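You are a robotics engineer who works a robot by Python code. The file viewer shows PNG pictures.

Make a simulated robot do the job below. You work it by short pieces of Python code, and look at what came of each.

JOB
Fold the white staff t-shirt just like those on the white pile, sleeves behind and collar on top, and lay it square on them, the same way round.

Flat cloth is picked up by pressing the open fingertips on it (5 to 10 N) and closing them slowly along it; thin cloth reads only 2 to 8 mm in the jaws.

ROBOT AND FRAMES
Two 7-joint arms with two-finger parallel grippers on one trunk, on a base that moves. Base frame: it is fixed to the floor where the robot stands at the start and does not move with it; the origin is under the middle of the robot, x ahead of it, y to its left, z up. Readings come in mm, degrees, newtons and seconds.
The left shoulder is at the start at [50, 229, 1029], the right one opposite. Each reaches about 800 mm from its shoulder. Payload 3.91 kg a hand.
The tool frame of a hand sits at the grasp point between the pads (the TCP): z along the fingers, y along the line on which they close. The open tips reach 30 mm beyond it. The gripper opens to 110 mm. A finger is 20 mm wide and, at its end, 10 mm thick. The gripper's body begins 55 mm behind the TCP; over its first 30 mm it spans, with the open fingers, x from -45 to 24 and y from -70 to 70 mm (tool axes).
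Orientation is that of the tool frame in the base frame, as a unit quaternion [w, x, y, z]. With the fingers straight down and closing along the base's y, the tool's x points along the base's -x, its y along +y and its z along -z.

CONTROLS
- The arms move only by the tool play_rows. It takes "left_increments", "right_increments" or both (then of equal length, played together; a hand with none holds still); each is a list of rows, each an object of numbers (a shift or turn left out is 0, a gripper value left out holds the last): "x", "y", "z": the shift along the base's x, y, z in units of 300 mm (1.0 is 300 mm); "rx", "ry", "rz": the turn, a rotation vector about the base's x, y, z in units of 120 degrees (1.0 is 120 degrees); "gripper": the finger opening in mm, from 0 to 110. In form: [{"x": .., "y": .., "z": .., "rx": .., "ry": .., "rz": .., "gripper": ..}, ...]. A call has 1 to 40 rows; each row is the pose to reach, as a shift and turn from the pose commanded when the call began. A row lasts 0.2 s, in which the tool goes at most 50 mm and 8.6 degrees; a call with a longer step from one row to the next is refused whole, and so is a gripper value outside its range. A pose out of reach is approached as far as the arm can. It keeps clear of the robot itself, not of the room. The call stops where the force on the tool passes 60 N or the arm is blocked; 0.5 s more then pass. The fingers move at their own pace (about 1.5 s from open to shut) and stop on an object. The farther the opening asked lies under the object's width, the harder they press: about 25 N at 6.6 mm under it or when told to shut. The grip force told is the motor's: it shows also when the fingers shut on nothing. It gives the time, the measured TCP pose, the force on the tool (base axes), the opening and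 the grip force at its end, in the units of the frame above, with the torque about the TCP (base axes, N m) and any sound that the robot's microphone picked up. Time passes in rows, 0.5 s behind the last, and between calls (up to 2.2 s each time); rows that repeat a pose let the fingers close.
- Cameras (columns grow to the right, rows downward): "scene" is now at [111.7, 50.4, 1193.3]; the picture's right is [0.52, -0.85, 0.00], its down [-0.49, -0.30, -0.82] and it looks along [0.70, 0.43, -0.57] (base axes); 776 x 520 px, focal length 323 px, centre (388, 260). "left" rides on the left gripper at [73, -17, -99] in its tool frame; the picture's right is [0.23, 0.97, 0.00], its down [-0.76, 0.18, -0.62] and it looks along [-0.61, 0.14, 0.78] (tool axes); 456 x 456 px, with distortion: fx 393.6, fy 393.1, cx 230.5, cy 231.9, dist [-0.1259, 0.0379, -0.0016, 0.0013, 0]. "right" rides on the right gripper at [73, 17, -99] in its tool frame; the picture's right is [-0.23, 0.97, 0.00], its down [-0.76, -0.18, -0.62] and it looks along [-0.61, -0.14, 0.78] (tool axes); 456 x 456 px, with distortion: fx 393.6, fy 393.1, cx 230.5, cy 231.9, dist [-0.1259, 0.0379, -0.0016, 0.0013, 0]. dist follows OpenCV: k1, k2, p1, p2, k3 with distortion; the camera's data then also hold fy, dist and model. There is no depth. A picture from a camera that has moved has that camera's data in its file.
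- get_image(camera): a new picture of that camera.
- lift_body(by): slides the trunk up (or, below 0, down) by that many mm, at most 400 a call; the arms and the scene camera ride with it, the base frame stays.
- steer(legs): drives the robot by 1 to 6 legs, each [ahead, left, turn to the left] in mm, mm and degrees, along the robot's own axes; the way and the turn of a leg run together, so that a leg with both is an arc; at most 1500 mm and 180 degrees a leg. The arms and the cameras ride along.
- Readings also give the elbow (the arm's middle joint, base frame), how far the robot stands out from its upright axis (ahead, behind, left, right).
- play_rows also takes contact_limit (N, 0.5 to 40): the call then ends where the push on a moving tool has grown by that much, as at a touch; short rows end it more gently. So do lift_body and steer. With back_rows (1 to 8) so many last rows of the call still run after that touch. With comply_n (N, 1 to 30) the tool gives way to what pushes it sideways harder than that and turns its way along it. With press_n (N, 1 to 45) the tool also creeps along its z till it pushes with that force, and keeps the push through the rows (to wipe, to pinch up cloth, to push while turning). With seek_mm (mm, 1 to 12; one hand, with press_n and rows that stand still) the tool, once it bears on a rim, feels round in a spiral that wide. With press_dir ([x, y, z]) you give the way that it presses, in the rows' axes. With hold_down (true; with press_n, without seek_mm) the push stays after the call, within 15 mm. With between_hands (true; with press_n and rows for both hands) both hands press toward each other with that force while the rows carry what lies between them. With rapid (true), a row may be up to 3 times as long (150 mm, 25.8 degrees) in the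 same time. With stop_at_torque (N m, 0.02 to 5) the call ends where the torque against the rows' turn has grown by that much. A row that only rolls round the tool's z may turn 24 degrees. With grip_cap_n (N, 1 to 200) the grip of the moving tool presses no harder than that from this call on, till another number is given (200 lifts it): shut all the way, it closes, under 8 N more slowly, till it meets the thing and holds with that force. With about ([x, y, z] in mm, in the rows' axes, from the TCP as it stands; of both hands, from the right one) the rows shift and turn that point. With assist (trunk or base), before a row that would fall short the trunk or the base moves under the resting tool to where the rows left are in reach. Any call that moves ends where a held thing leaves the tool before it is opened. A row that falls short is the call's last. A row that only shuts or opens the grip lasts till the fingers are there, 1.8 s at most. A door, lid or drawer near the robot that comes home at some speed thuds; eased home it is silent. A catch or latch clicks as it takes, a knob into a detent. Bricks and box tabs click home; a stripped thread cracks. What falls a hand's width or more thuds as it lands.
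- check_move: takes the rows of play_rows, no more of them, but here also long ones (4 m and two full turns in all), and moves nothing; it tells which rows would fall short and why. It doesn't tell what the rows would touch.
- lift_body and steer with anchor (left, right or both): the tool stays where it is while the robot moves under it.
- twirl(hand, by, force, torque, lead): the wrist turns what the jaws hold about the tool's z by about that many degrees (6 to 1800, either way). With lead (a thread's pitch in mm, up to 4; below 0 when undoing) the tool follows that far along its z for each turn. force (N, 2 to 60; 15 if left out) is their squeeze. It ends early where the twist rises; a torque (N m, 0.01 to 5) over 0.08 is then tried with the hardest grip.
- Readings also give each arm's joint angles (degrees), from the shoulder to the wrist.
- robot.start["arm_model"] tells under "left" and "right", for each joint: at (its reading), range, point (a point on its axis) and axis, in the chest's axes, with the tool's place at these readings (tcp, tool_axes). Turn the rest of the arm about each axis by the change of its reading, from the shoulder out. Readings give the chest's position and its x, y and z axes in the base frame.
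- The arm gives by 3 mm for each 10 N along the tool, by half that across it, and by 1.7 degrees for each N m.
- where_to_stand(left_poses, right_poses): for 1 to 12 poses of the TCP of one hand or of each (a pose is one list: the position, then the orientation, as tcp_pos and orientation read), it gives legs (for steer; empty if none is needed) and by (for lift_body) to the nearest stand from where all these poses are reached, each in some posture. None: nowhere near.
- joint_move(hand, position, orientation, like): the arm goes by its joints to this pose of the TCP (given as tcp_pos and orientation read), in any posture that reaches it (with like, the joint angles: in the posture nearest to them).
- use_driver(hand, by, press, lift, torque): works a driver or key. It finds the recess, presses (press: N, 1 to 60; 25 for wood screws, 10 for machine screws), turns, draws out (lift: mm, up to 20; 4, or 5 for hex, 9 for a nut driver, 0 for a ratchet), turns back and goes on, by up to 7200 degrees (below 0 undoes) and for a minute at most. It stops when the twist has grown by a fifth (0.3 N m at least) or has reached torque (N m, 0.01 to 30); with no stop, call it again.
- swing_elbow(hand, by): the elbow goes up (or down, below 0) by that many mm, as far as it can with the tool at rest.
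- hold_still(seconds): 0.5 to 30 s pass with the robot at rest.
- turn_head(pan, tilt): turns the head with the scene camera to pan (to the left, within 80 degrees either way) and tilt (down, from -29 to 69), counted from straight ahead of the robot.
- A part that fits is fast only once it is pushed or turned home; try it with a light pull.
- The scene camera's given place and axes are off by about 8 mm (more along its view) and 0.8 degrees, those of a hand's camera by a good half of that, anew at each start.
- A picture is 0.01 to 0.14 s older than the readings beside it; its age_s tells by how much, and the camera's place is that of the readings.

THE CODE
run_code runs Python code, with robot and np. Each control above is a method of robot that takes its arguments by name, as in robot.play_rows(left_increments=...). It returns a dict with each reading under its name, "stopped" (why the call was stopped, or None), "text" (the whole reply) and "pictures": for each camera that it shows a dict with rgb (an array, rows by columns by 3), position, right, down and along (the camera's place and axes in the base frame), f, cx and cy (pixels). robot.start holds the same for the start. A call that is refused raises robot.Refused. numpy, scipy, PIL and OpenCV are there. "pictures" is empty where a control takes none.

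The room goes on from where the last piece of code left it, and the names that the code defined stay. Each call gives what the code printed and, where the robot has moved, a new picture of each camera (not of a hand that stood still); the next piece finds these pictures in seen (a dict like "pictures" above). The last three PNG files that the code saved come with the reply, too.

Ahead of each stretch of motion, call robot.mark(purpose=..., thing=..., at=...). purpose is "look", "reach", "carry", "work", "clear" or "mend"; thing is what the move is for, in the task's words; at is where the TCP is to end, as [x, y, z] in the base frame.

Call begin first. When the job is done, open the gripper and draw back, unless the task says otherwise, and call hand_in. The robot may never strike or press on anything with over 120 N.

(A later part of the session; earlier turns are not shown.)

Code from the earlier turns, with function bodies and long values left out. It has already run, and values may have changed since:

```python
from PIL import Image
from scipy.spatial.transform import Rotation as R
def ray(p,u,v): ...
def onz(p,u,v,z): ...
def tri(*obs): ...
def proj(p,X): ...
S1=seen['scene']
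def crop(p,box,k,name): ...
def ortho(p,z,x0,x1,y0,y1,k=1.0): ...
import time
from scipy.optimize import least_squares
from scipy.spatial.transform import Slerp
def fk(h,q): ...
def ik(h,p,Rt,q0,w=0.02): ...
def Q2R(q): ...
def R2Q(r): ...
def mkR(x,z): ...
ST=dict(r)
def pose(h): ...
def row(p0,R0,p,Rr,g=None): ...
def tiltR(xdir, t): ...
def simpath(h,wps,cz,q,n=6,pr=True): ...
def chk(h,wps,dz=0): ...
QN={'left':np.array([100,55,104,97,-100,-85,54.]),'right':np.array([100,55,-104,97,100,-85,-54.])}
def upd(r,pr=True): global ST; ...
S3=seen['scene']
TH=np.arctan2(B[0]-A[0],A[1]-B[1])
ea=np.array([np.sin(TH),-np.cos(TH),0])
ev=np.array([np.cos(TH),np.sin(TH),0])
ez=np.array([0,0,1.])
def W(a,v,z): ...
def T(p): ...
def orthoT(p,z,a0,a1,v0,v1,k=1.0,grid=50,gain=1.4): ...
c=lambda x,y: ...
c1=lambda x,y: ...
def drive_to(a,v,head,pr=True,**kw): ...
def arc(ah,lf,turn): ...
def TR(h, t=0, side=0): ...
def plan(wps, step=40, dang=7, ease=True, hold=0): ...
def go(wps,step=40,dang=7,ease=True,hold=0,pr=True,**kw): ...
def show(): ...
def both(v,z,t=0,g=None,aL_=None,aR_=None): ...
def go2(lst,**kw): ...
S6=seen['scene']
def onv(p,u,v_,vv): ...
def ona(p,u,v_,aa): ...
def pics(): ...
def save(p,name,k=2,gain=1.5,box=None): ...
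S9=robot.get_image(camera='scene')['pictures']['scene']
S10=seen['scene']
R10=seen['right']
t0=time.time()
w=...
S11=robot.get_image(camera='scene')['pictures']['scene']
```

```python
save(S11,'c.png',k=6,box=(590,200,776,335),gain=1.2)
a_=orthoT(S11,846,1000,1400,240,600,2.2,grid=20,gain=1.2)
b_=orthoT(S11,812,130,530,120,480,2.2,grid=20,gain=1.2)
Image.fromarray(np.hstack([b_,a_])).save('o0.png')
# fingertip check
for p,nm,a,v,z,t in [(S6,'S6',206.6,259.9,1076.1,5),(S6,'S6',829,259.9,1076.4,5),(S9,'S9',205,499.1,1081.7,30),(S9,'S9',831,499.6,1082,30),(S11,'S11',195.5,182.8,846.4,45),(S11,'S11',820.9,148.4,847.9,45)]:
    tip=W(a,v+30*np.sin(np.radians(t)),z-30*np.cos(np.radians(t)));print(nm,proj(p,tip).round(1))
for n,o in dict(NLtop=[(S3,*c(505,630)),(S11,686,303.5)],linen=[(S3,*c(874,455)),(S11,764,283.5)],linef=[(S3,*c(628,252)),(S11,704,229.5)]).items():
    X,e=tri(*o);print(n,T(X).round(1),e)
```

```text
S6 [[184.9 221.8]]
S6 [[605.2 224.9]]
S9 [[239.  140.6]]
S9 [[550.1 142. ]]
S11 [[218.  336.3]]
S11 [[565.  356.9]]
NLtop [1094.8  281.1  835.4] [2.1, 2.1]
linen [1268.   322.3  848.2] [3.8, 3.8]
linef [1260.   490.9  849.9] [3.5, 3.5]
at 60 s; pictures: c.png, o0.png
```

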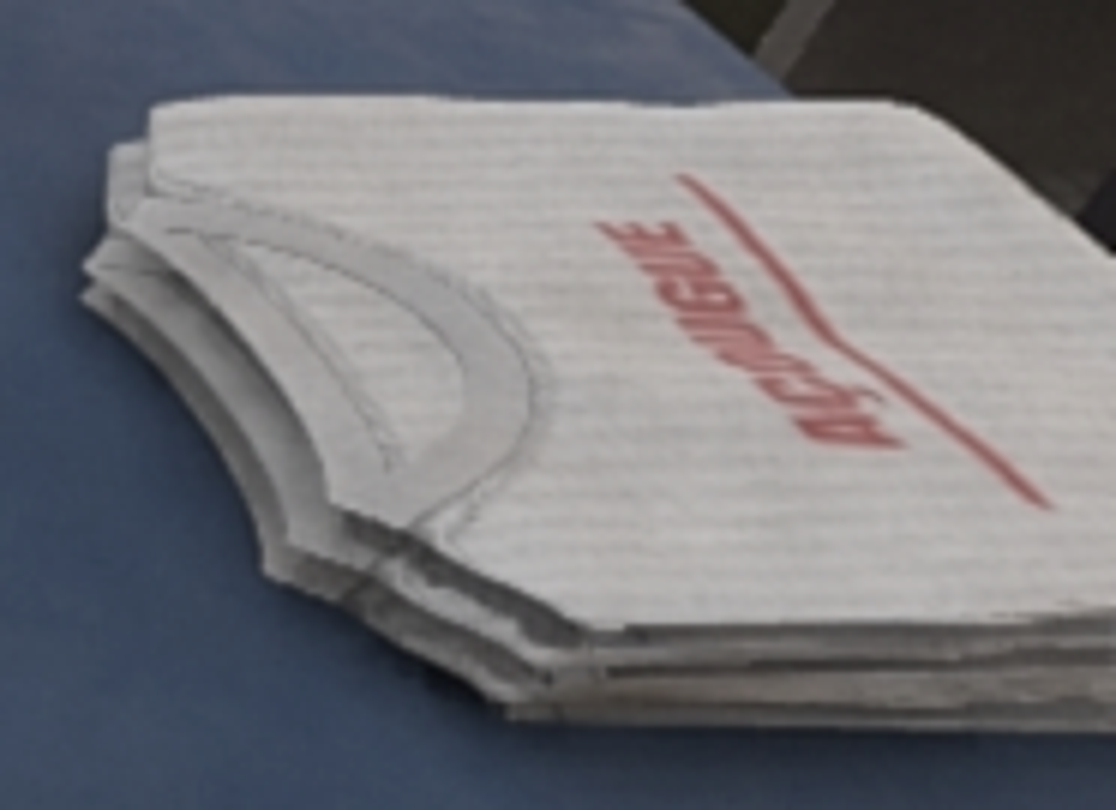

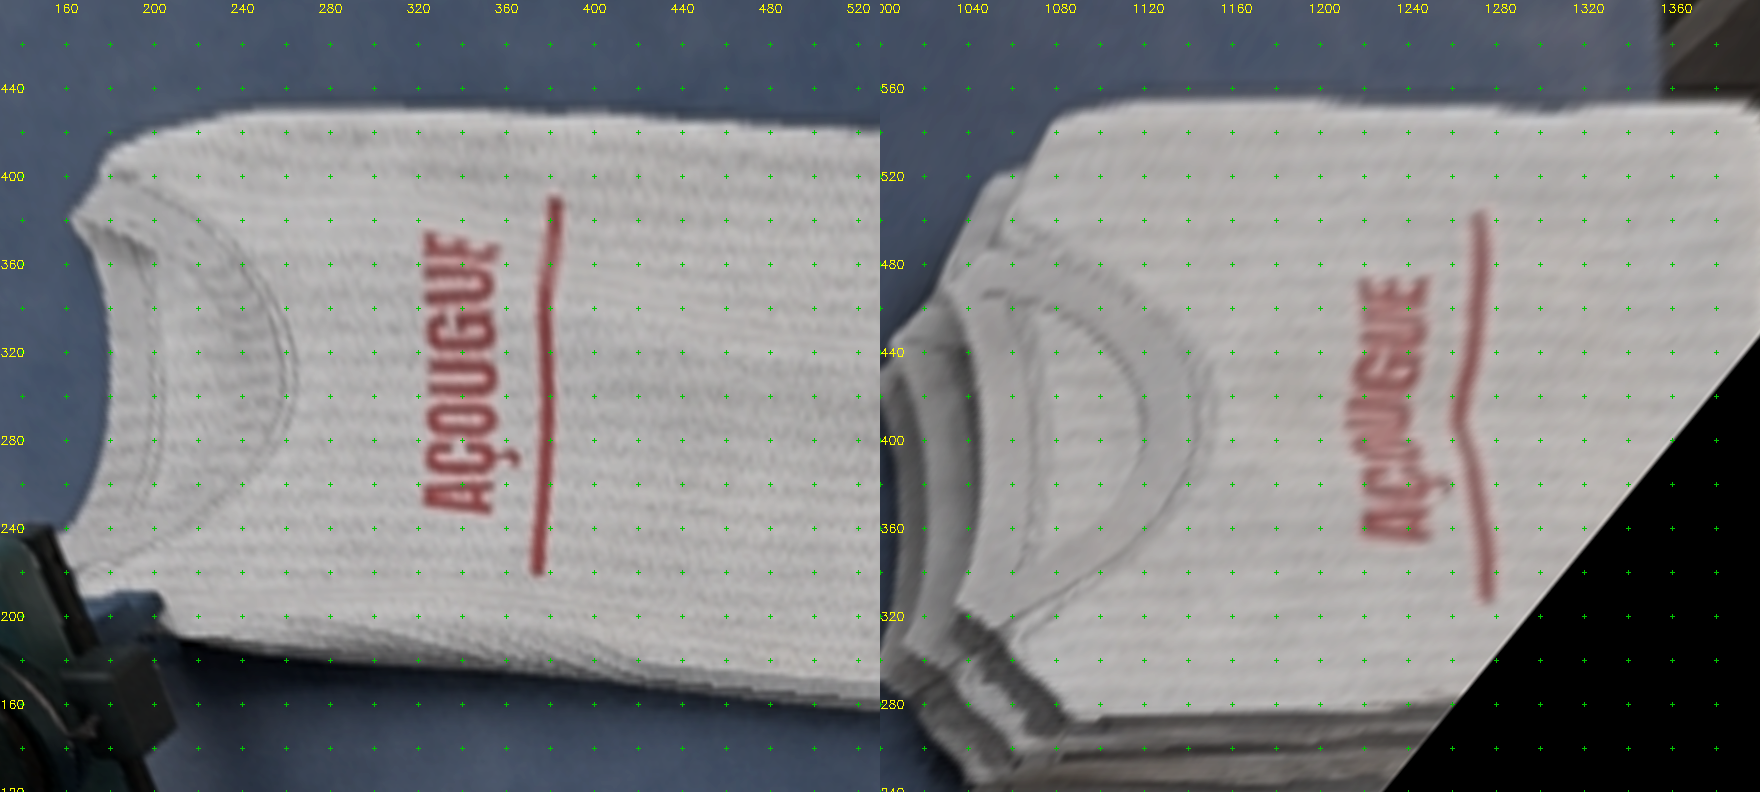

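```python
t0=time.time()
w={'left':[(W(195,146,843),TR('left',45),None)],'right':[(W(821,126,845),TR('right',45),None)]}
print(robot.check_move(**plan(w,step=10))['text'])
robot.mark(purpose='work',thing='white staff t-shirt',at=W(195,146,843).tolist())
r=go(w,step=10);print(time.time()-t0)
S12=robot.get_image(camera='scene')['pictures']['scene']
Image.fromarray(orthoT(S12,812,80,950,50,500,1.8,gain=1.2,grid=25)).save('o0.png')
```

```text
every row is in reach
t 61.2 stopped None chest [ 516. -231. 1200.]
left [195.2 146.4 843. ] F(a,v,z) [0.  0.1 0.2] open 5.1 gf 25.3 q [55.5, 77.7, -105.2, 126.5, -6.1, -48.5, 6.4]
right [820.6 126.1 845.1] F(a,v,z) [-1.  -0.4  0.4] open 3.8 gf 25.3 q [54.8, 79.1, -108.7, 131.1, -10.8, -53.0, 10.4]
46.98278760910034
at 62 s; pictures: scene, right, left, o0.png
```

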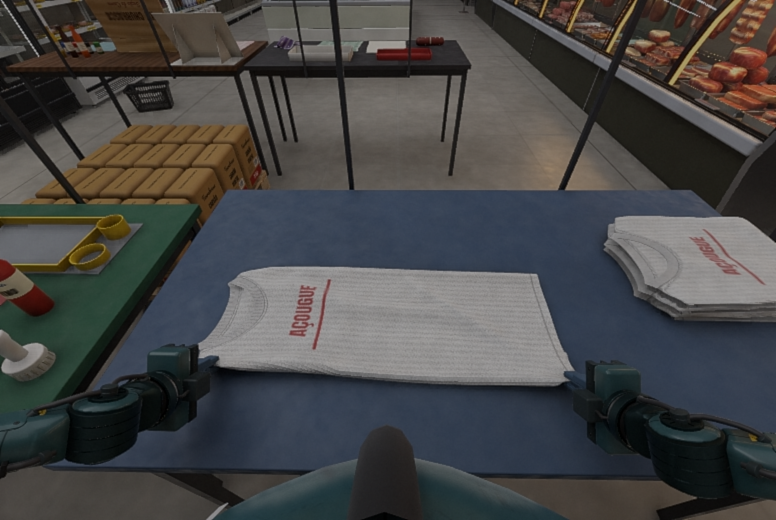

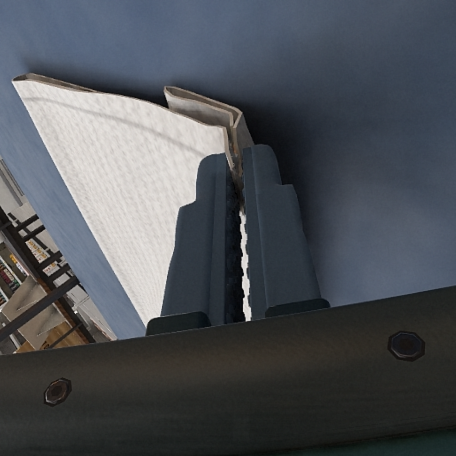

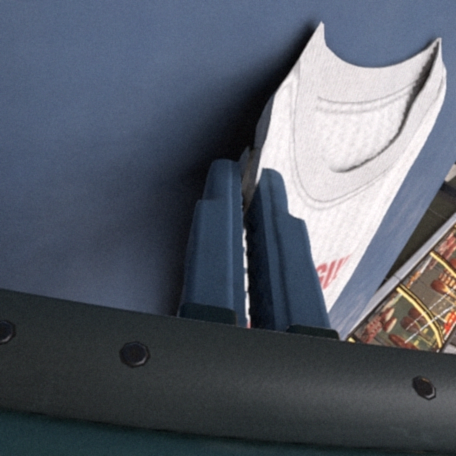

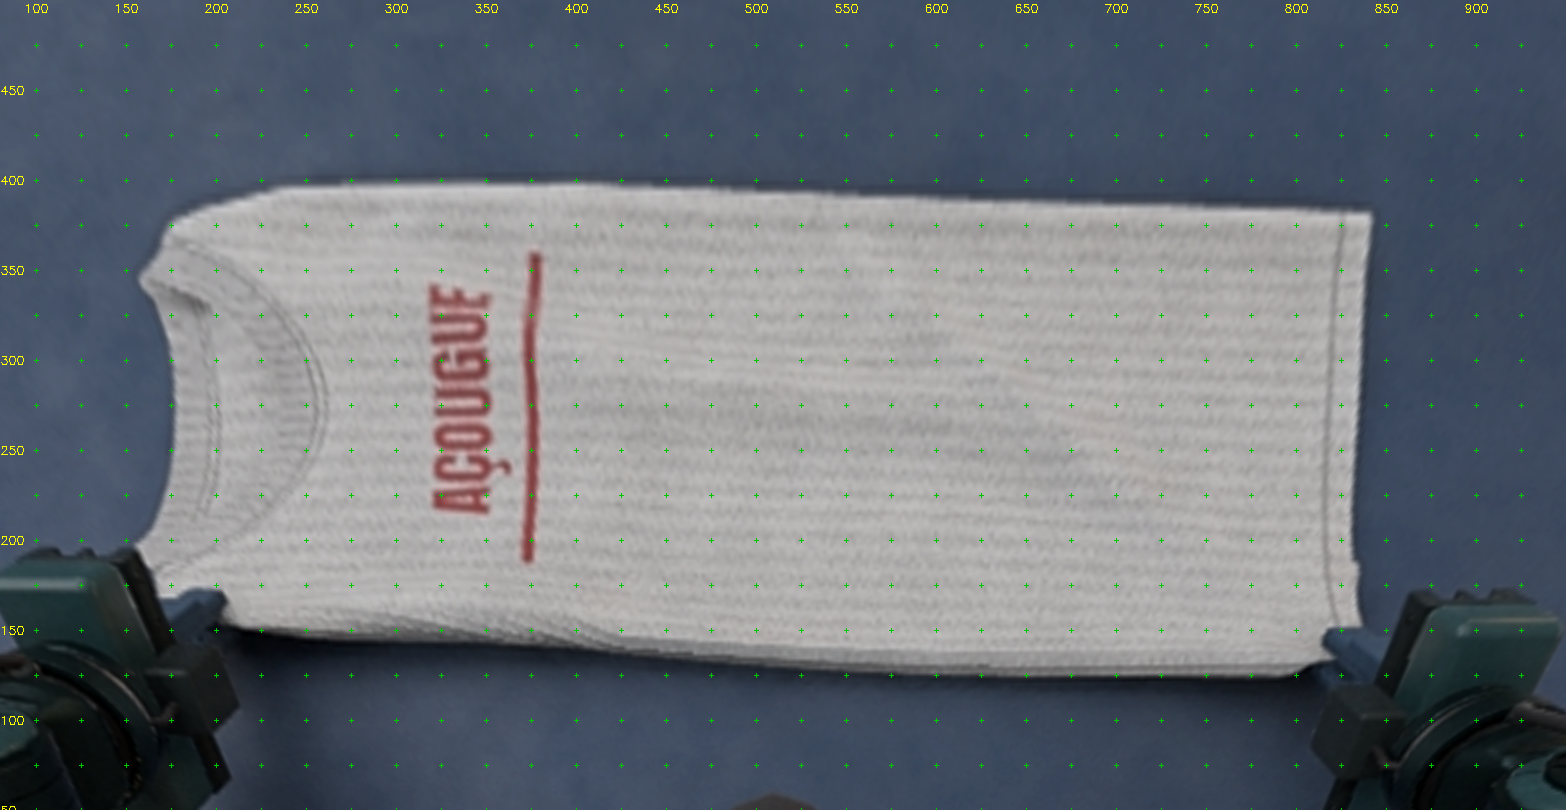

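```python
def G(phi=0,psi=0,cam=-1,yaw=0):
    # fingers close along a; phi: lean away (+v), psi: fingers lean toward -a; cam=-1: camera toward the robot
    r0=mkR(ev*cam,-ez)
    return R.from_rotvec(ez*np.radians(yaw))*R.from_rotvec(ev*np.radians(psi))*R.from_rotvec(ea*np.radians(phi))*r0
print((G(20,0).apply([0,0,1])@ev),(G(0,30).apply([0,0,1])@ea))
def stance(a,v,rel,cz):
    Rb=R.from_rotvec(ez*(TH+np.radians(rel)));return W(a,v,cz),Rb
def segd(p1,q1,p2,q2):
    u=np.linspace(0,1,9)[:,None];A_=p1+(q1-p1)*u;B_=p2+(q2-p2)*u
    return np.linalg.norm(A_[:,None]-B_[None],axis=2).min()
def caps(h,q):
    t,Rm,pts=fk(h,q);return [(pts[1],pts[3],60),(pts[3],pts[5],50),(pts[5],t-Rm[:,2]*70,55),(t+Rm@[73,0,-110],t+Rm@[73,0,-110],35)]
def clearance(ql,qr): return min(segd(a[0],a[1],b[0],b[1])-a[2]-b[2] for a in caps('left',ql) for b in caps('right',qr))
def wrist_d(st,h,p,Rr):
    c_,Rb=st;w_=Rb.inv().apply(p-Rr.apply([0,0,190])-c_);return np.linalg.norm(w_-np.array([50,229 if h=='left' else -229,0]))
print('max reach',max(np.linalg.norm(fk('left',[90,30,-90,e,90,-70,0])[2][5]-np.array([50,229,0])) for e in range(2,30)))
res=[]
for far in ('left','right'):
  near='right' if far=='left' else 'left'
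  for phi in (0,15,25,35):
    for psi0,psi1 in ((0,30),(20,40),(35,35)):
      best=None
      for rel in range(-30,31,5):
        for cz in (1100,1150,1200):
          for a in range(1100,1500,20):
            st=stance(a,-195,rel,cz);m=0
            for aa,z,psi in ((1050,1215,psi0),(1400,890,psi1)):
              Rr=G(phi,psi)
              m=max(m,wrist_d(st,far,W(aa,510,z),Rr),wrist_d(st,near,W(aa,316,z),Rr))
            if best is None or m<best[0]:best=(round(m),rel,cz,a)
      print(far,phi,psi0,psi1,best)
for uv in [(622,283),(700,320),(770,350),(585,245)]: print('counter foot',T(onz(S3,*uv,0)).round())
```

```text
0.3420201433256687 -0.49999999999999983
max reach 611.2457420730339
left 0 0 30 (731, -25, 1200, 1240)
left 0 20 40 (718, -30, 1200, 1260)
left 0 35 35 (698, -30, 1200, 1280)
left 15 0 30 (692, -25, 1200, 1240)
left 15 20 40 (680, -30, 1200, 1260)
left 15 35 35 (658, -30, 1200, 1280)
left 25 0 30 (665, -30, 1200, 1220)
left 25 20 40 (655, -30, 1200, 1260)
left 25 35 35 (634, -30, 1200, 1280)
left 35 0 30 (639, -30, 1200, 1220)
left 35 20 40 (632, -30, 1200, 1260)
left 35 35 35 (614, -30, 1200, 1280)
right 0 0 30 (731, 25, 1200, 1280)
right 0 20 40 (717, 30, 1200, 1360)
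right 0 35 35 (698, 30, 1200, 1380)
right 15 0 30 (692, 30, 1200, 1300)
right 15 20 40 (678, 30, 1200, 1360)
right 15 35 35 (659, 30, 1200, 1380)
right 25 0 30 (667, 30, 1200, 1300)
right 25 20 40 (655, 30, 1200, 1360)
right 25 35 35 (637, 30, 1200, 1380)
right 35 0 30 (645, 30, 1200, 1300)
right 35 20 40 (635, 30, 1200, 1360)
right 35 35 35 (617, 30, 1150, 1340)
counter foot [2276.  293.    0.]
counter foot [2442.  -24.    0.]
counter foot [2585. -250.    0.]
counter foot [2314.  609.    0.]
at 62 s; pictures: none, as the robot has not moved
```

```python
for n,o in dict(railA=[(S3,575,124),(S1,474,153)],railB=[(S3,535,100),(S1,436,137)]).items():
    X,e=tri(*o);print(n,T(X).round(),e)
def cur_stance():
    return np.array(ST['chest position']),R.from_matrix(np.array(ST['chest axes']).T)
def simw(st,h,wps,q,n=8):
    c_,Rb=st;out=[]
    wl=[(Rb.inv().apply(p-c_),Rb.inv()*rr) for p,rr in wps]
    for (p0,r0),(p1,r1) in zip(wl[:-1],wl[1:]):
        sl=Slerp([0,1],R.concatenate([r0,r1]));ee=0
        for u in np.linspace(0,1,n)[1:]:
            q,e=ik(h,p0+(p1-p0)*u,sl(u).as_matrix(),q);ee=max(ee,e)
        out.append((q,ee))
    return out
for st,nm in ((cur_stance(),'now'),(stance(580,-240,20,1200),'20'),(stance(640,-240,30,1200),'30')):
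    o={}
    for h,v,cam in (('left',168,-1),('right',360,1)):
        w=[(st[0]+st[1].apply([450,325 if h=='left' else -325,-250]),st[1]*tiltR(1 if h=='left' else -1,0))]+[(W(514,v,z),G(0,0,cam)) for z in (920,920,840,1050,1250)]
        o[h]=simw(st,h,w,QN[h])
    for i in range(1,5):print(nm,o['left'][i][0].round(),round(o['left'][i][1]),o['right'][i][0].round(),round(o['right'][i][1]),'clr',round(clearance(o['left'][i][0],o['right'][i][0])))
```

```text
railA [2478. 1159.  510.] [5.0, 5.0]
railB [2385. 1460.  568.] [6.4, 6.4]
now [  87.   14. -103.   98.   85.  -77.   84.] 0 [  84.   -5. -101.   36.   95.  -79. -138.] 0 clr 16
now [  79.   12. -108.   92.   78.  -70.   83.] 0 [  74.  -14. -103.   16.   94.  -73. -148.] 0 clr -3
now [ 99.  16. -93. 100.  98. -88.  84.] 0 [  97.   -3.  -97.   40.  100.  -91. -137.] 0 clr 17
now [ 117.   11.  -80.   83.  115. -107.   77.] 0 [ 114.  -17.  -90.    7.  100. -110. -153.] 19 clr -28
20 [  86.    0. -102.   85.   88.  -77.   65.] 0 [  87.   19. -103.   59.   95.  -76. -121.] 0 clr 55
20 [  78.   -2. -108.   78.   82.  -71.   63.] 0 [  79.   15. -105.   50.   93.  -69. -124.] 0 clr 52
20 [ 98.   2. -92.  87.  98. -89.  64.] 0 [  99.   21.  -99.   61.  100.  -89. -120.] 0 clr 55
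20 [ 116.   -3.  -79.   68.  112. -108.   57.] 0 [ 115.    9.  -95.   35.  105. -110. -132.] 0 clr 28
30 [  86.   -3. -102.   79.   89.  -77.   52.] 0 [  87.   26. -104.   63.   95.  -76. -114.] 0 clr 67
30 [  78.   -6. -108.   72.   84.  -71.   50.] 0 [  79.   22. -105.   55.   93.  -68. -117.] 0 clr 65
30 [ 98.  -2. -92.  81.  98. -89.  52.] 0 [ 100.   27. -100.   65.  100.  -89. -113.] 0 clr 67
30 [ 117.   -7.  -79.   62.  111. -108.   44.] 0 [ 116.   16.  -96.   41.  105. -110. -124.] 0 clr 47
at 62 s; pictures: none, as the robot has not moved
```

```python
t0=time.time()
robot.mark(purpose='clear',thing='white staff t-shirt',at=W(195,110,960).tolist())
w={'left':[(W(191,104,858),TR('left',45),22),(W(195,105,900),TR('left',35),40),(W(215,130,990),TR('left',10),66)],
   'right':[(W(825,84,860),TR('right',45),22),(W(821,88,902),TR('right',35),40),(W(800,130,990),TR('right',10),66)]}
pl=plan(w,step=20)
for h in pl: pl[h]=[{'gripper':22.}]+pl[h]
print(robot.check_move(**pl)['text'])
r=upd(robot.play_rows(**pl),False);show();print(time.time()-t0)
S13=robot.get_image(camera='scene')['pictures']['scene']
Image.fromarray(orthoT(S13,812,80,950,50,500,1.8,gain=1.2,grid=25)).save('o0.png')
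```

```text
every row is in reach
t 64.9 stopped None chest [ 515. -232. 1200.]
left [215.4 129.4 990.1] F(a,v,z) [-0.3 -0.1 -0.2] open 65.9 gf 0.1 q [82.7, 76.8, -87.0, 130.8, 78.0, -82.0, -35.8]
right [799.6 130.  990.2] F(a,v,z) [ 0.3 -0.2 -0.4] open 65.9 gf 0.0 q [83.5, 76.6, -88.0, 132.6, 77.4, -82.4, -32.2]
56.19681906700134
at 65 s; pictures: scene, right, left, o0.png
```

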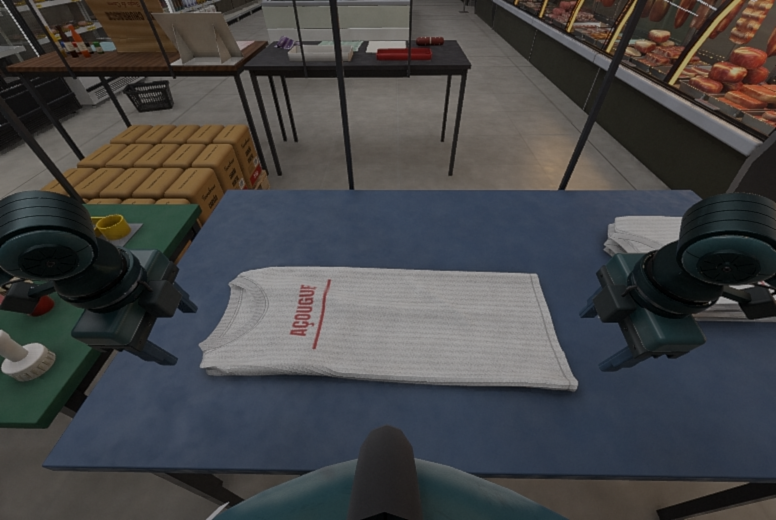

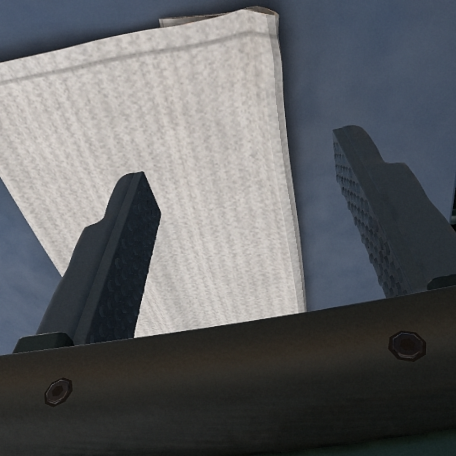

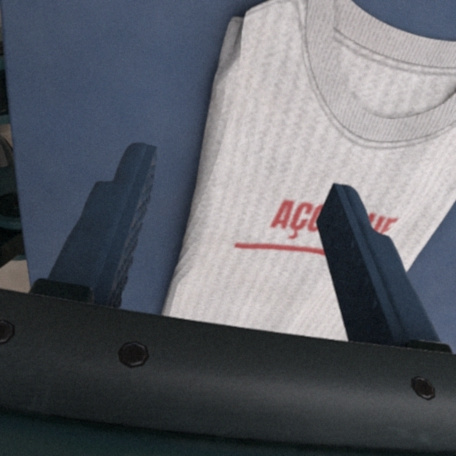

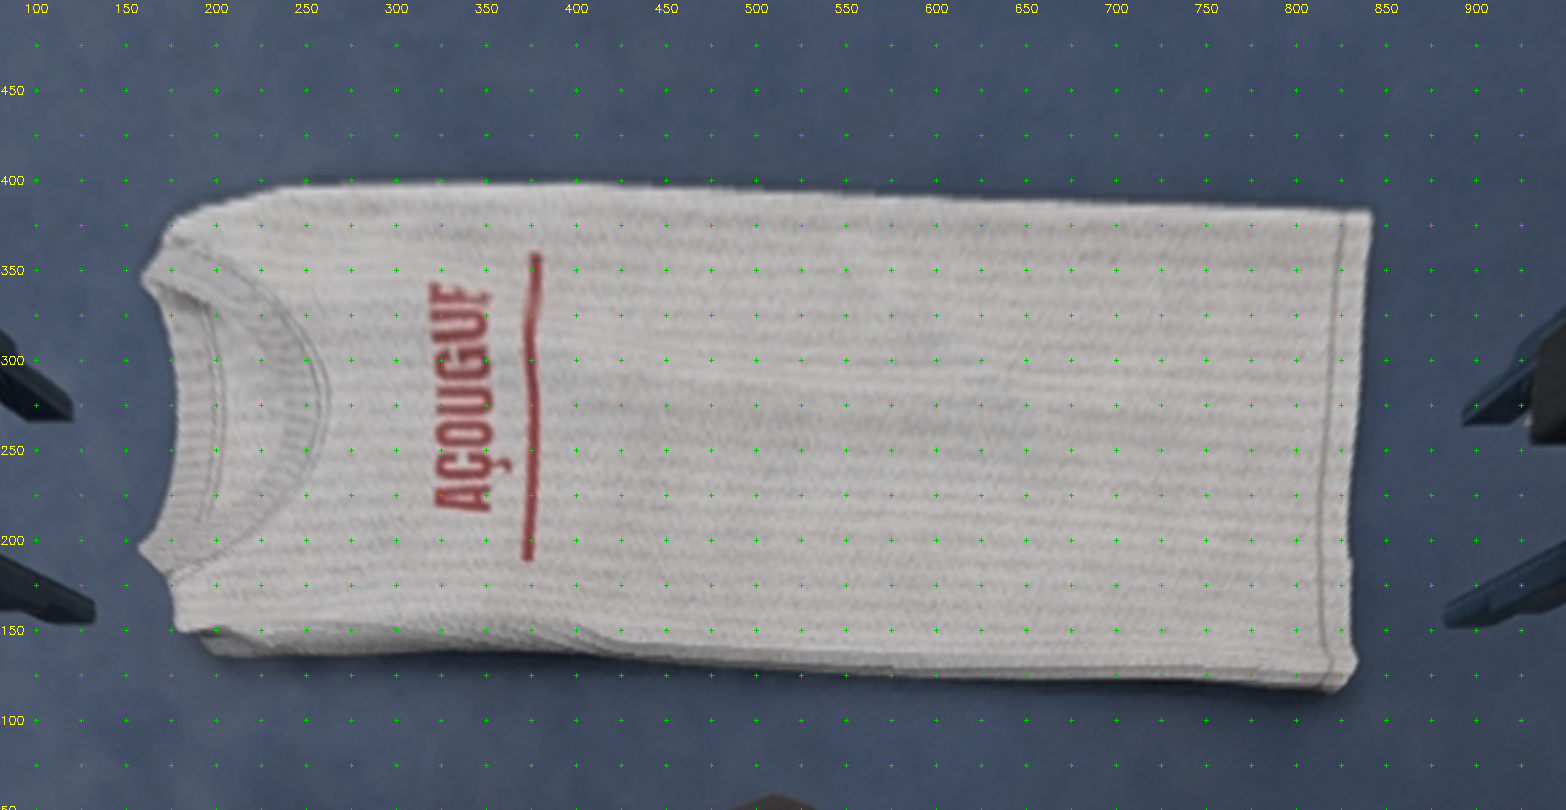

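```python
t0=time.time()
YW=-1.8
robot.mark(purpose='reach',thing='white staff t-shirt',at=W(508,165,885).tolist())
leg=arc(*drive_to(605,-250,np.degrees(TH)+25));print(leg)
upd(robot.steer(legs=[leg]),False);show();print(ST['robot x, y, heading'])
w={'left':[(W(440,120,960),G(0,0,-1,YW-20),66),(W(508,165,885),G(0,0,-1,YW),66)],
   'right':[(W(570,340,960),G(0,0,1,YW-20),66),(W(514,359,885),G(0,0,1,YW),66)]}
print(robot.check_move(**plan(w))['text'])
```

```text
[-39.63989815816886, -82.99620951052584, 24.051628474142397]
t 66.8 stopped None chest [ 603. -250. 1200.]
left [180.7 -44.2 990.1] F(a,v,z) [-0.3 -0.3 -0.1] open 65.9 gf 0.1 q [82.6, 76.8, -87.0, 130.7, 77.9, -81.9, -35.8]
right [713.7 196.8 989.7] F(a,v,z) [0.1 0.2 0.1] open 65.9 gf 0.1 q [83.4, 76.7, -88.0, 132.6, 77.3, -82.3, -32.3]
[206.5, 106.0, 44.6]
every row is in reach
at 67 s; pictures: scene, right, left
```

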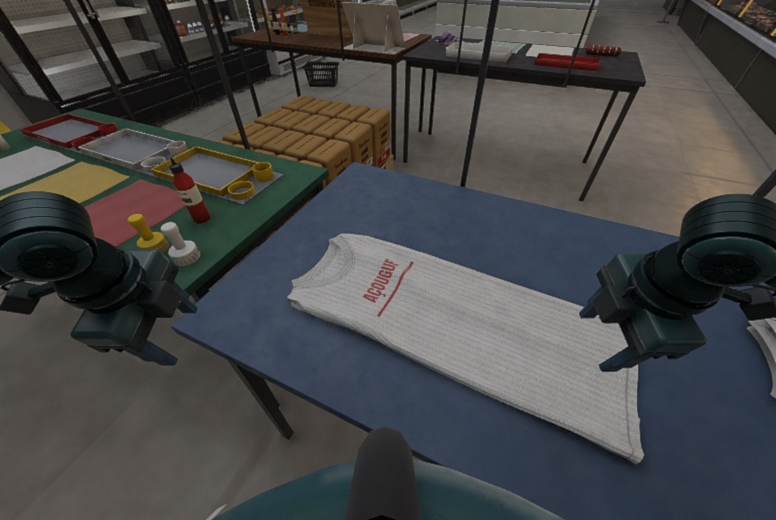

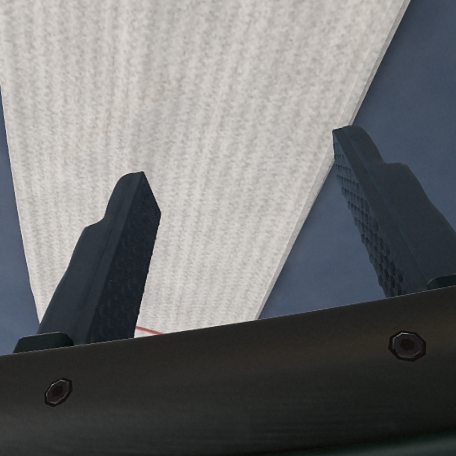

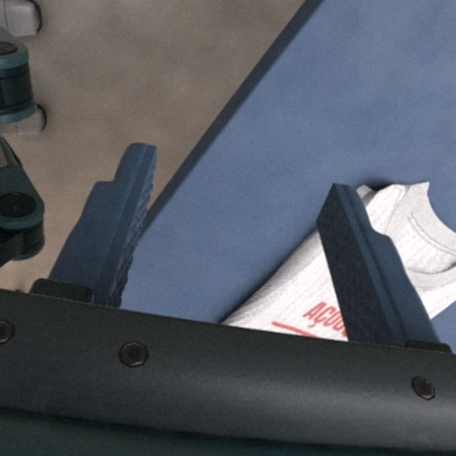

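```python
t0=time.time()
S14=seen['scene']
Image.fromarray(orthoT(S14,812,80,950,50,500,1.8,gain=1.2,grid=25)).save('o0.png')
r=go(w);print(time.time()-t0)
print(clearance(np.array(ST['left_joint angles']),np.array(ST['right_joint angles'])))
```

```text
t 69.8 stopped None chest [ 603. -250. 1200.]
left [508.  164.4 885. ] F(a,v,z) [ 0.3 -0.1 -0.1] open 65.9 gf 0.0 q [71.6, -1.6, -90.6, 77.3, 72.2, -86.0, 52.4]
right [513.  358.7 885. ] F(a,v,z) [0.3 0.1 0.1] open 65.9 gf 0.1 q [77.5, 22.5, -91.3, 56.8, 83.3, -78.6, -117.9]
2.5930368900299072
60.34546243478843
at 70 s; pictures: scene, right, left, o0.png
```

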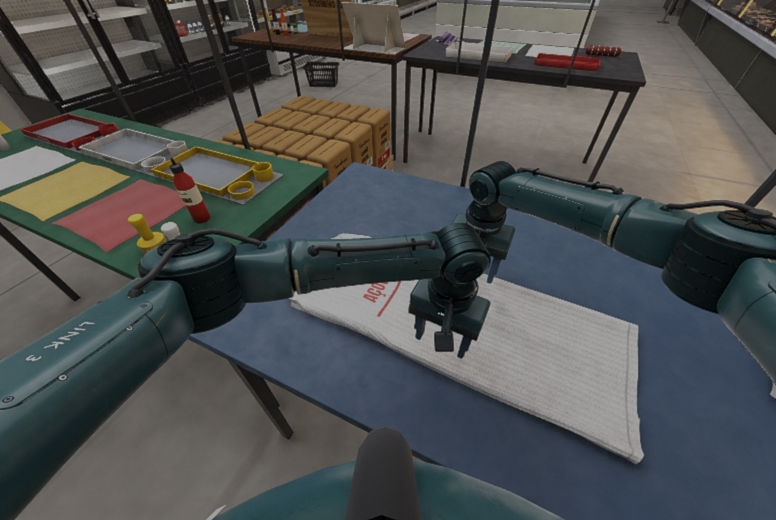

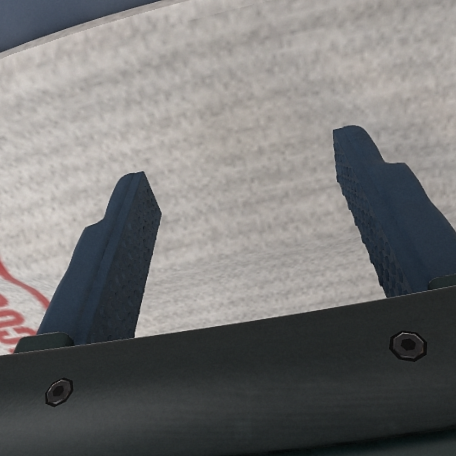

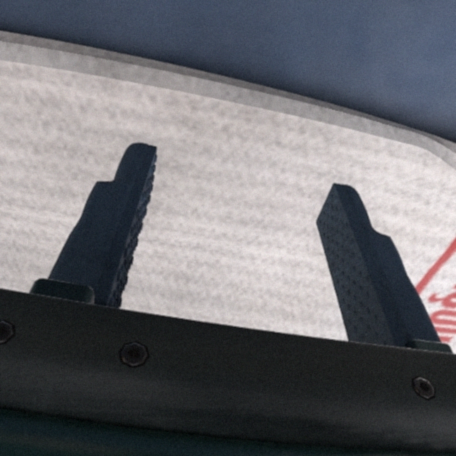

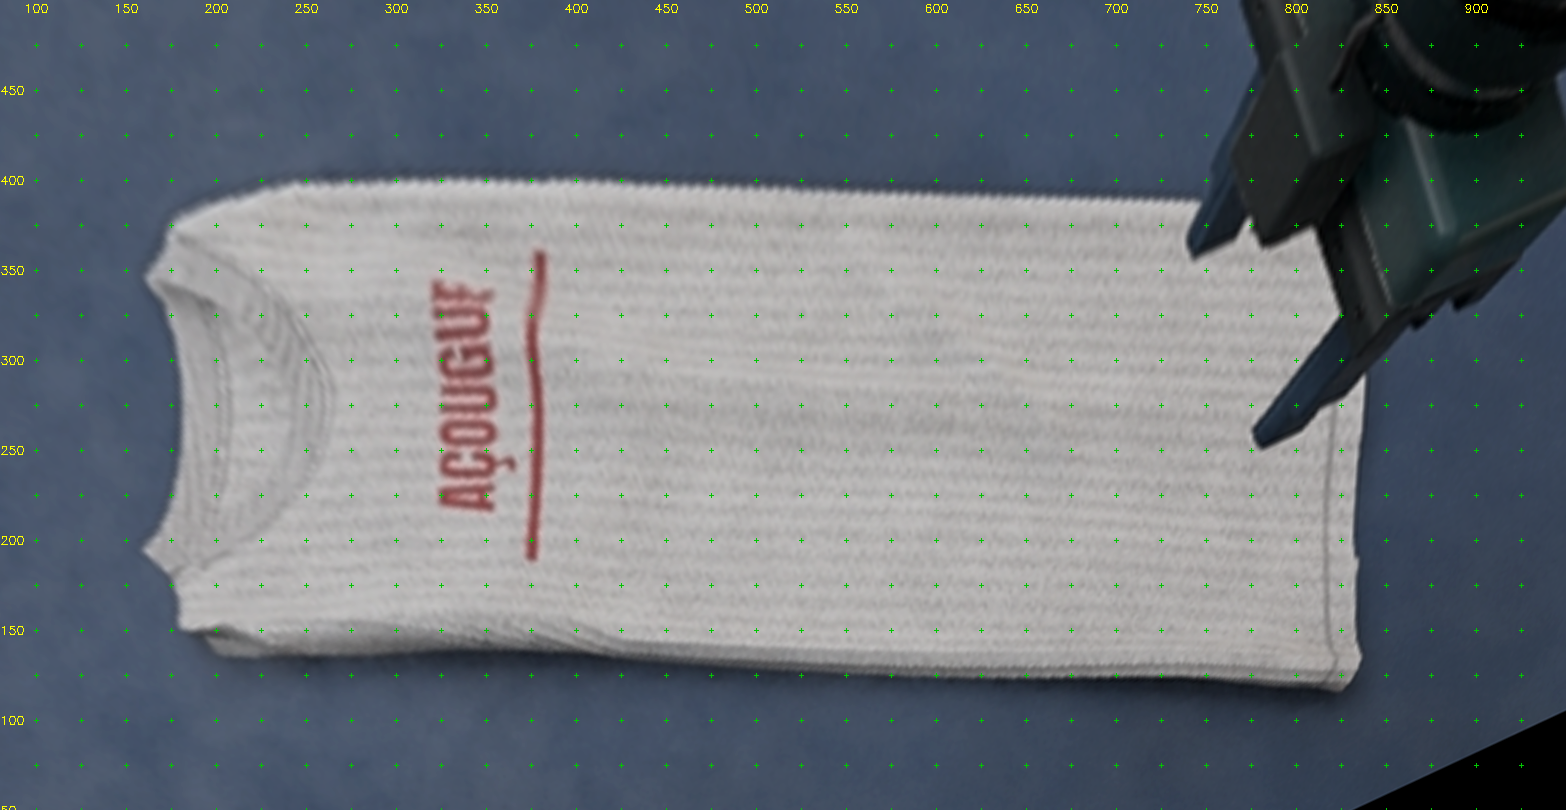

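```python
L15=seen['left'];R15=seen['right']
def calib(p,h,obs,op):
    pos,Rt=pose(h)
    def mod(x):
        q=dict(p);Rc=R.from_rotvec(np.array(p['right'])*x[0]+np.array(p['down'])*x[1])
        for k in ('right','down','along'):q[k]=Rc.apply(p[k])
        return q
    def f(x): return np.concatenate([proj(mod(x),pos+Rt.apply(P_))[0]-uv for P_,uv in obs])
    o=least_squares(f,[0,0]);print(h,np.degrees(o.x).round(2),o.fun.round(1),f([0,0]).round(1));return o.x
hw=65.9/2
CAL={'left':calib(L15,'left',[([10,-hw,30],(156,146)),([10,hw,30],(333,184)),([-10,hw,30],(317,221))],65.9),
     'right':calib(R15,'right',[([10,-hw,30],(143,172)),([-10,-hw,30],(161,211)),([10,hw,30],(333,129))],65.9)}
def fix(p,h):
    x=CAL[h];q=dict(p);Rc=R.from_rotvec(np.array(p['right'])*x[0]+np.array(p['down'])*x[1])
    for k in ('right','down','along'):q[k]=Rc.apply(p[k])
    return q
Image.fromarray(np.hstack([orthoT(fix(L15,'left'),818,330,620,100,430,2.5,grid=20,gain=1),orthoT(fix(R15,'right'),820,330,620,100,430,2.5,grid=20,gain=1)])).save('o1.png')
```

```text
left [ 1.31 -1.52] [ 1.6 -0.5  0.2 -2.2 -1.7  2.7] [ -9.4 -10.2 -10.4 -11.  -12.4  -6.2]
right [-0.43 -1.  ] [ 4.7 -3.   4.4 -0.1 -8.8  2.5] [ -2.3  -0.2  -2.6   2.8 -16.1   5.8]
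at 70 s; pictures: o1.png
```

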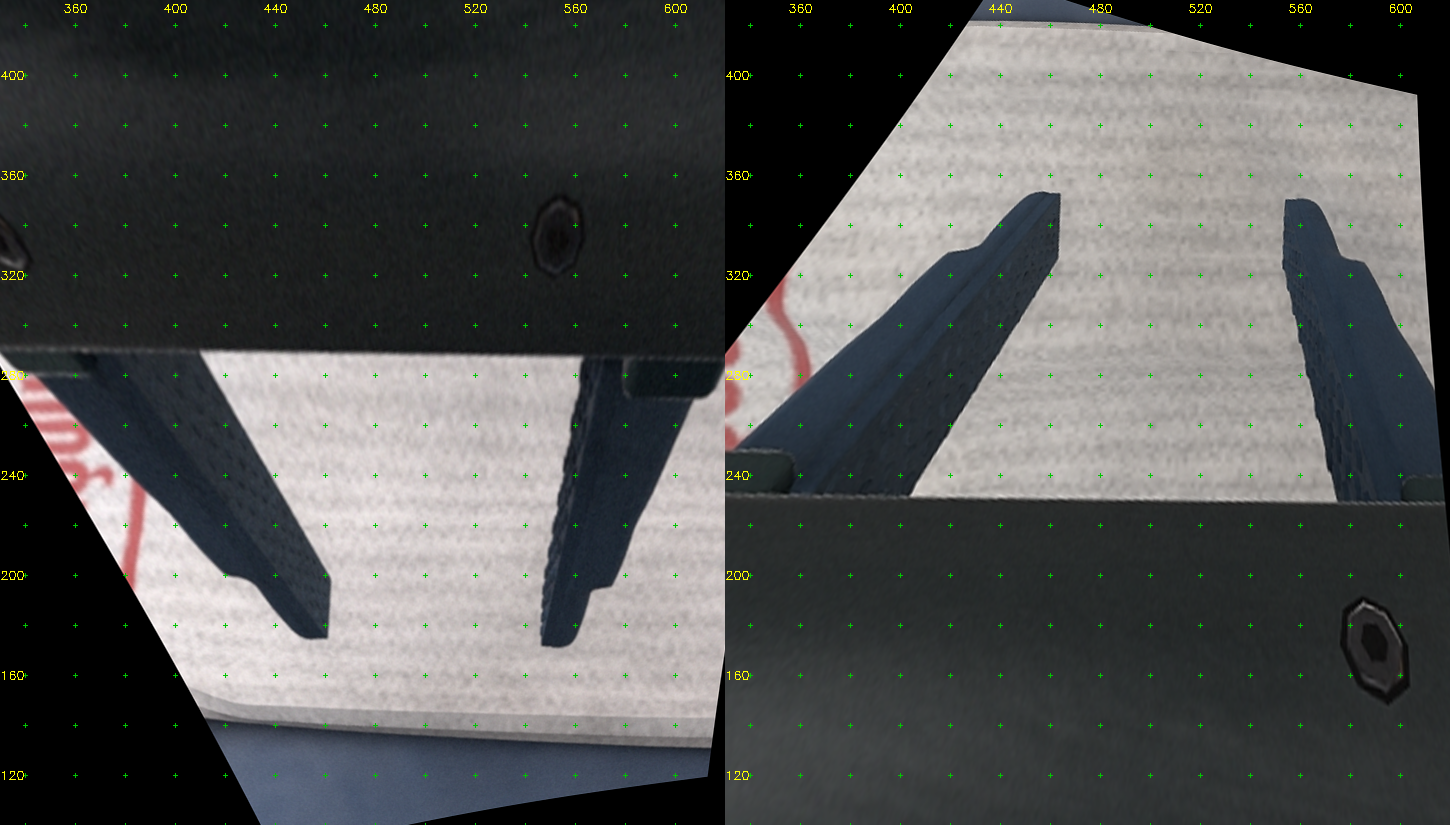

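```python
t0=time.time()
robot.mark(purpose='reach',thing='white staff t-shirt',at=W(507,168,840).tolist())
w={'left':[(W(507,168,862),G(0,0,-1,YW),66),(W(507,168,843),G(0,0,-1,YW),66)],'right':[(W(513,379,865),G(0,0,1,YW),66),(W(513,379,846),G(0,0,1,YW),66)]}
r=go(w,step=14)
r=upd(robot.play_rows(left_increments=[{}]*6,right_increments=[{}]*6,press_n=8),False);show();print(time.time()-t0)
```

```text
t 71.2 stopped None chest [ 603. -250. 1200.]
left [506.6 168.9 842.5] F(a,v,z) [ 0.  -0.2 -0.2] open 65.9 gf 0.0 q [67.7, -2.8, -92.8, 72.3, 68.8, -81.8, 50.5]
right [513.5 379.2 845.2] F(a,v,z) [ 0.3  0.1 -0.1] open 65.9 gf 0.0 q [73.8, 16.7, -90.5, 42.7, 82.9, -75.0, -126.1]
t 72.7 stopped None chest [ 603. -251. 1200.]
left [507.  168.9 836.1] F(a,v,z) [-1.6 -0.6  8.4] open 65.9 gf 0.0 q [66.9, -2.9, -93.0, 71.4, 68.4, -80.9, 50.0]
right [513.3 379.3 839.6] F(a,v,z) [1.6 0.3 8.2] open 65.6 gf 0.1 q [73.0, 16.0, -90.2, 41.0, 82.9, -74.3, -127.0]
64.88043570518494
at 73 s; pictures: scene, right, left
```

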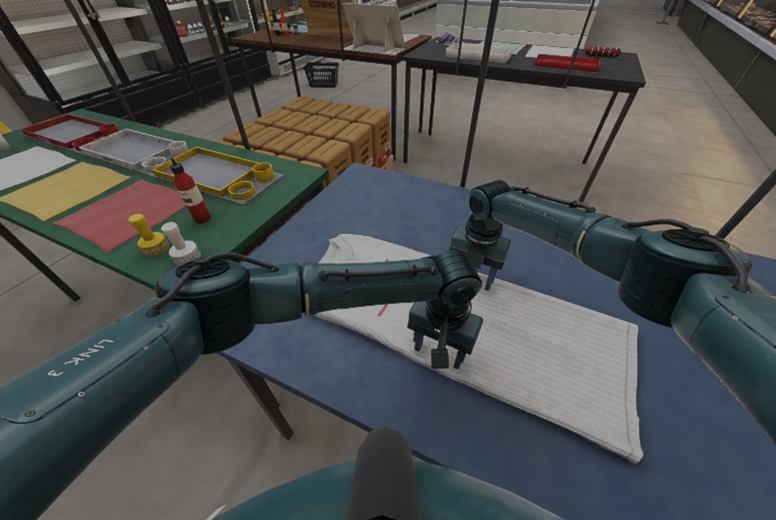

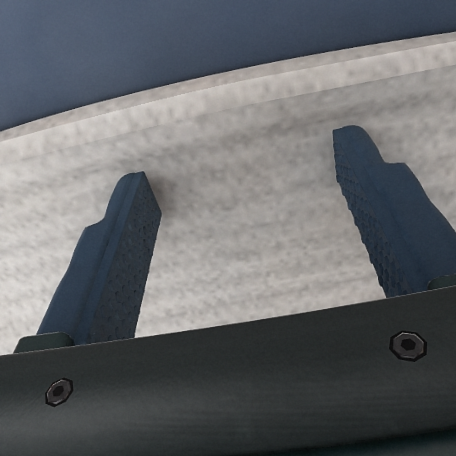

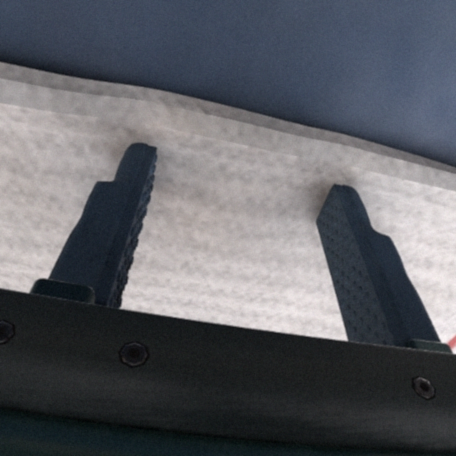

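```python
t0=time.time()
robot.mark(purpose='work',thing='white staff t-shirt',at=ST['left_tcp_pos'])
rows=[{'gripper':float(g)} for g in [59,52,45,38,31,24,17,0,0]]
r=upd(robot.play_rows(left_increments=rows,right_increments=rows,press_n=8),False);show();print(time.time()-t0)
```

```text
t 75.9 stopped stopped in row 7 (right hand): the held thing left the tool; the commanded pose is now the measured one chest [ 603. -250. 1200.]
left [507.9 169.4 836.8] F(a,v,z) [ 0.4 -0.1  2.2] open 15.4 gf 0.9 q [66.9, -3.0, -92.8, 71.5, 68.3, -81.1, 50.0]
right [511.3 380.5 840.7] F(a,v,z) [-0.3 -0.2  1.8] open 15.4 gf 1.2 q [73.1, 15.4, -89.7, 40.1, 82.9, -74.7, -127.9]
stopped in row 7 (right hand): the held thing left the tool; the commanded pose is now the measured one
122.5331678390503
at 76 s; pictures: scene, right, left
```

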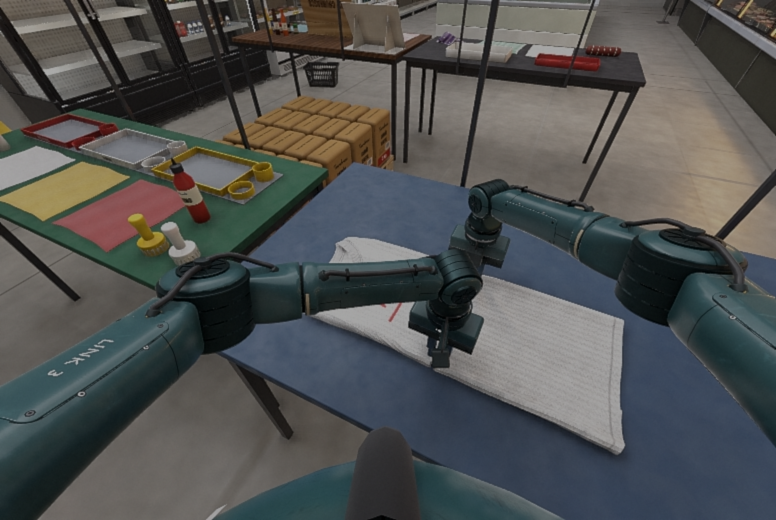

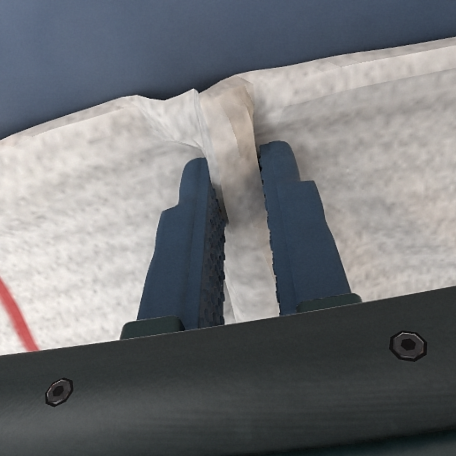

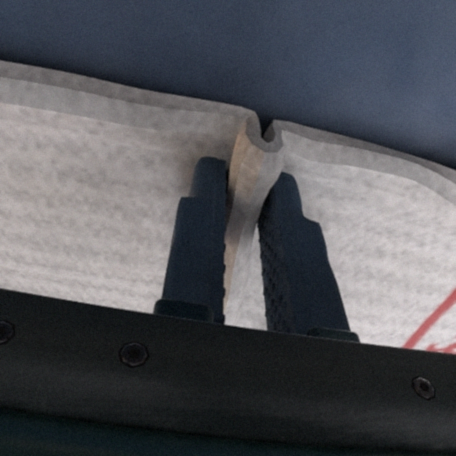

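```python
t0=time.time()
rows=[{'gripper':0.}]*3
r=upd(robot.play_rows(left_increments=rows,right_increments=rows,press_n=5),False);show();print(time.time()-t0)
```

```text
t 77.5 stopped None chest [ 603. -250. 1200.]
left [507.7 169.6 836.4] F(a,v,z) [-0.6 -0.4  4.4] open 8.6 gf 14.6 q [66.9, -3.0, -92.8, 71.5, 68.1, -81.0, 50.0]
right [511.3 380.2 840.2] F(a,v,z) [-0.8  0.6  4.7] open 6.4 gf 15.2 q [72.9, 15.7, -89.7, 40.4, 82.8, -74.3, -127.9]
63.90759611129761
at 78 s; pictures: scene, right, left
```

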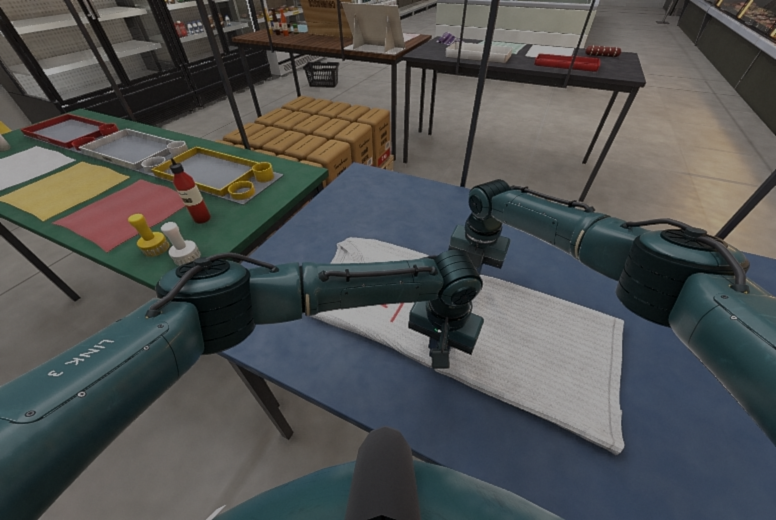

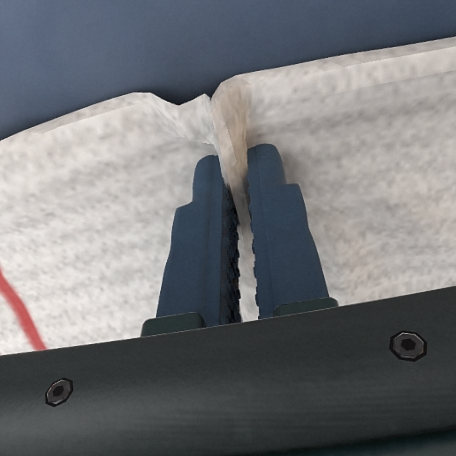

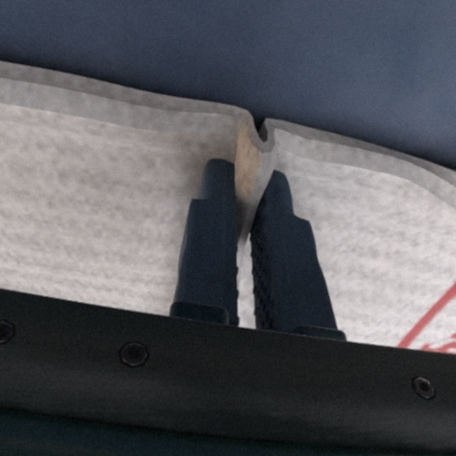

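```python
t0=time.time()
robot.mark(purpose='work',thing='white staff t-shirt',at=W(507,140,1215).tolist())
w={'left':[(W(507,168,870),G(0,0,-1,YW),None),(W(507,160,1060),G(0,0,-1,YW),None)],'right':[(W(512,380,873),G(0,0,1,YW),None),(W(513,372,1063),G(0,0,1,YW),None)]}
print(robot.check_move(**plan(w,step=22))['text'])
r=go(w,step=22);print(time.time()-t0)
```

```text
every row is in reach
t 80.6 stopped None chest [ 603. -250. 1196.]
left [ 507.4  159.9 1057.8] F(a,v,z) [-0.1  0.4 -1.1] open 8.6 gf 15.3 q [88.2, -1.3, -78.4, 82.9, 86.8, -101.5, 56.5]
right [ 514.1  372.2 1060.5] F(a,v,z) [ 0.2 -0.2 -0.8] open 6.4 gf 15.2 q [93.9, 22.9, -86.1, 56.5, 89.9, -96.6, -119.5]
137.34029388427734
at 81 s; pictures: scene, right, left
```

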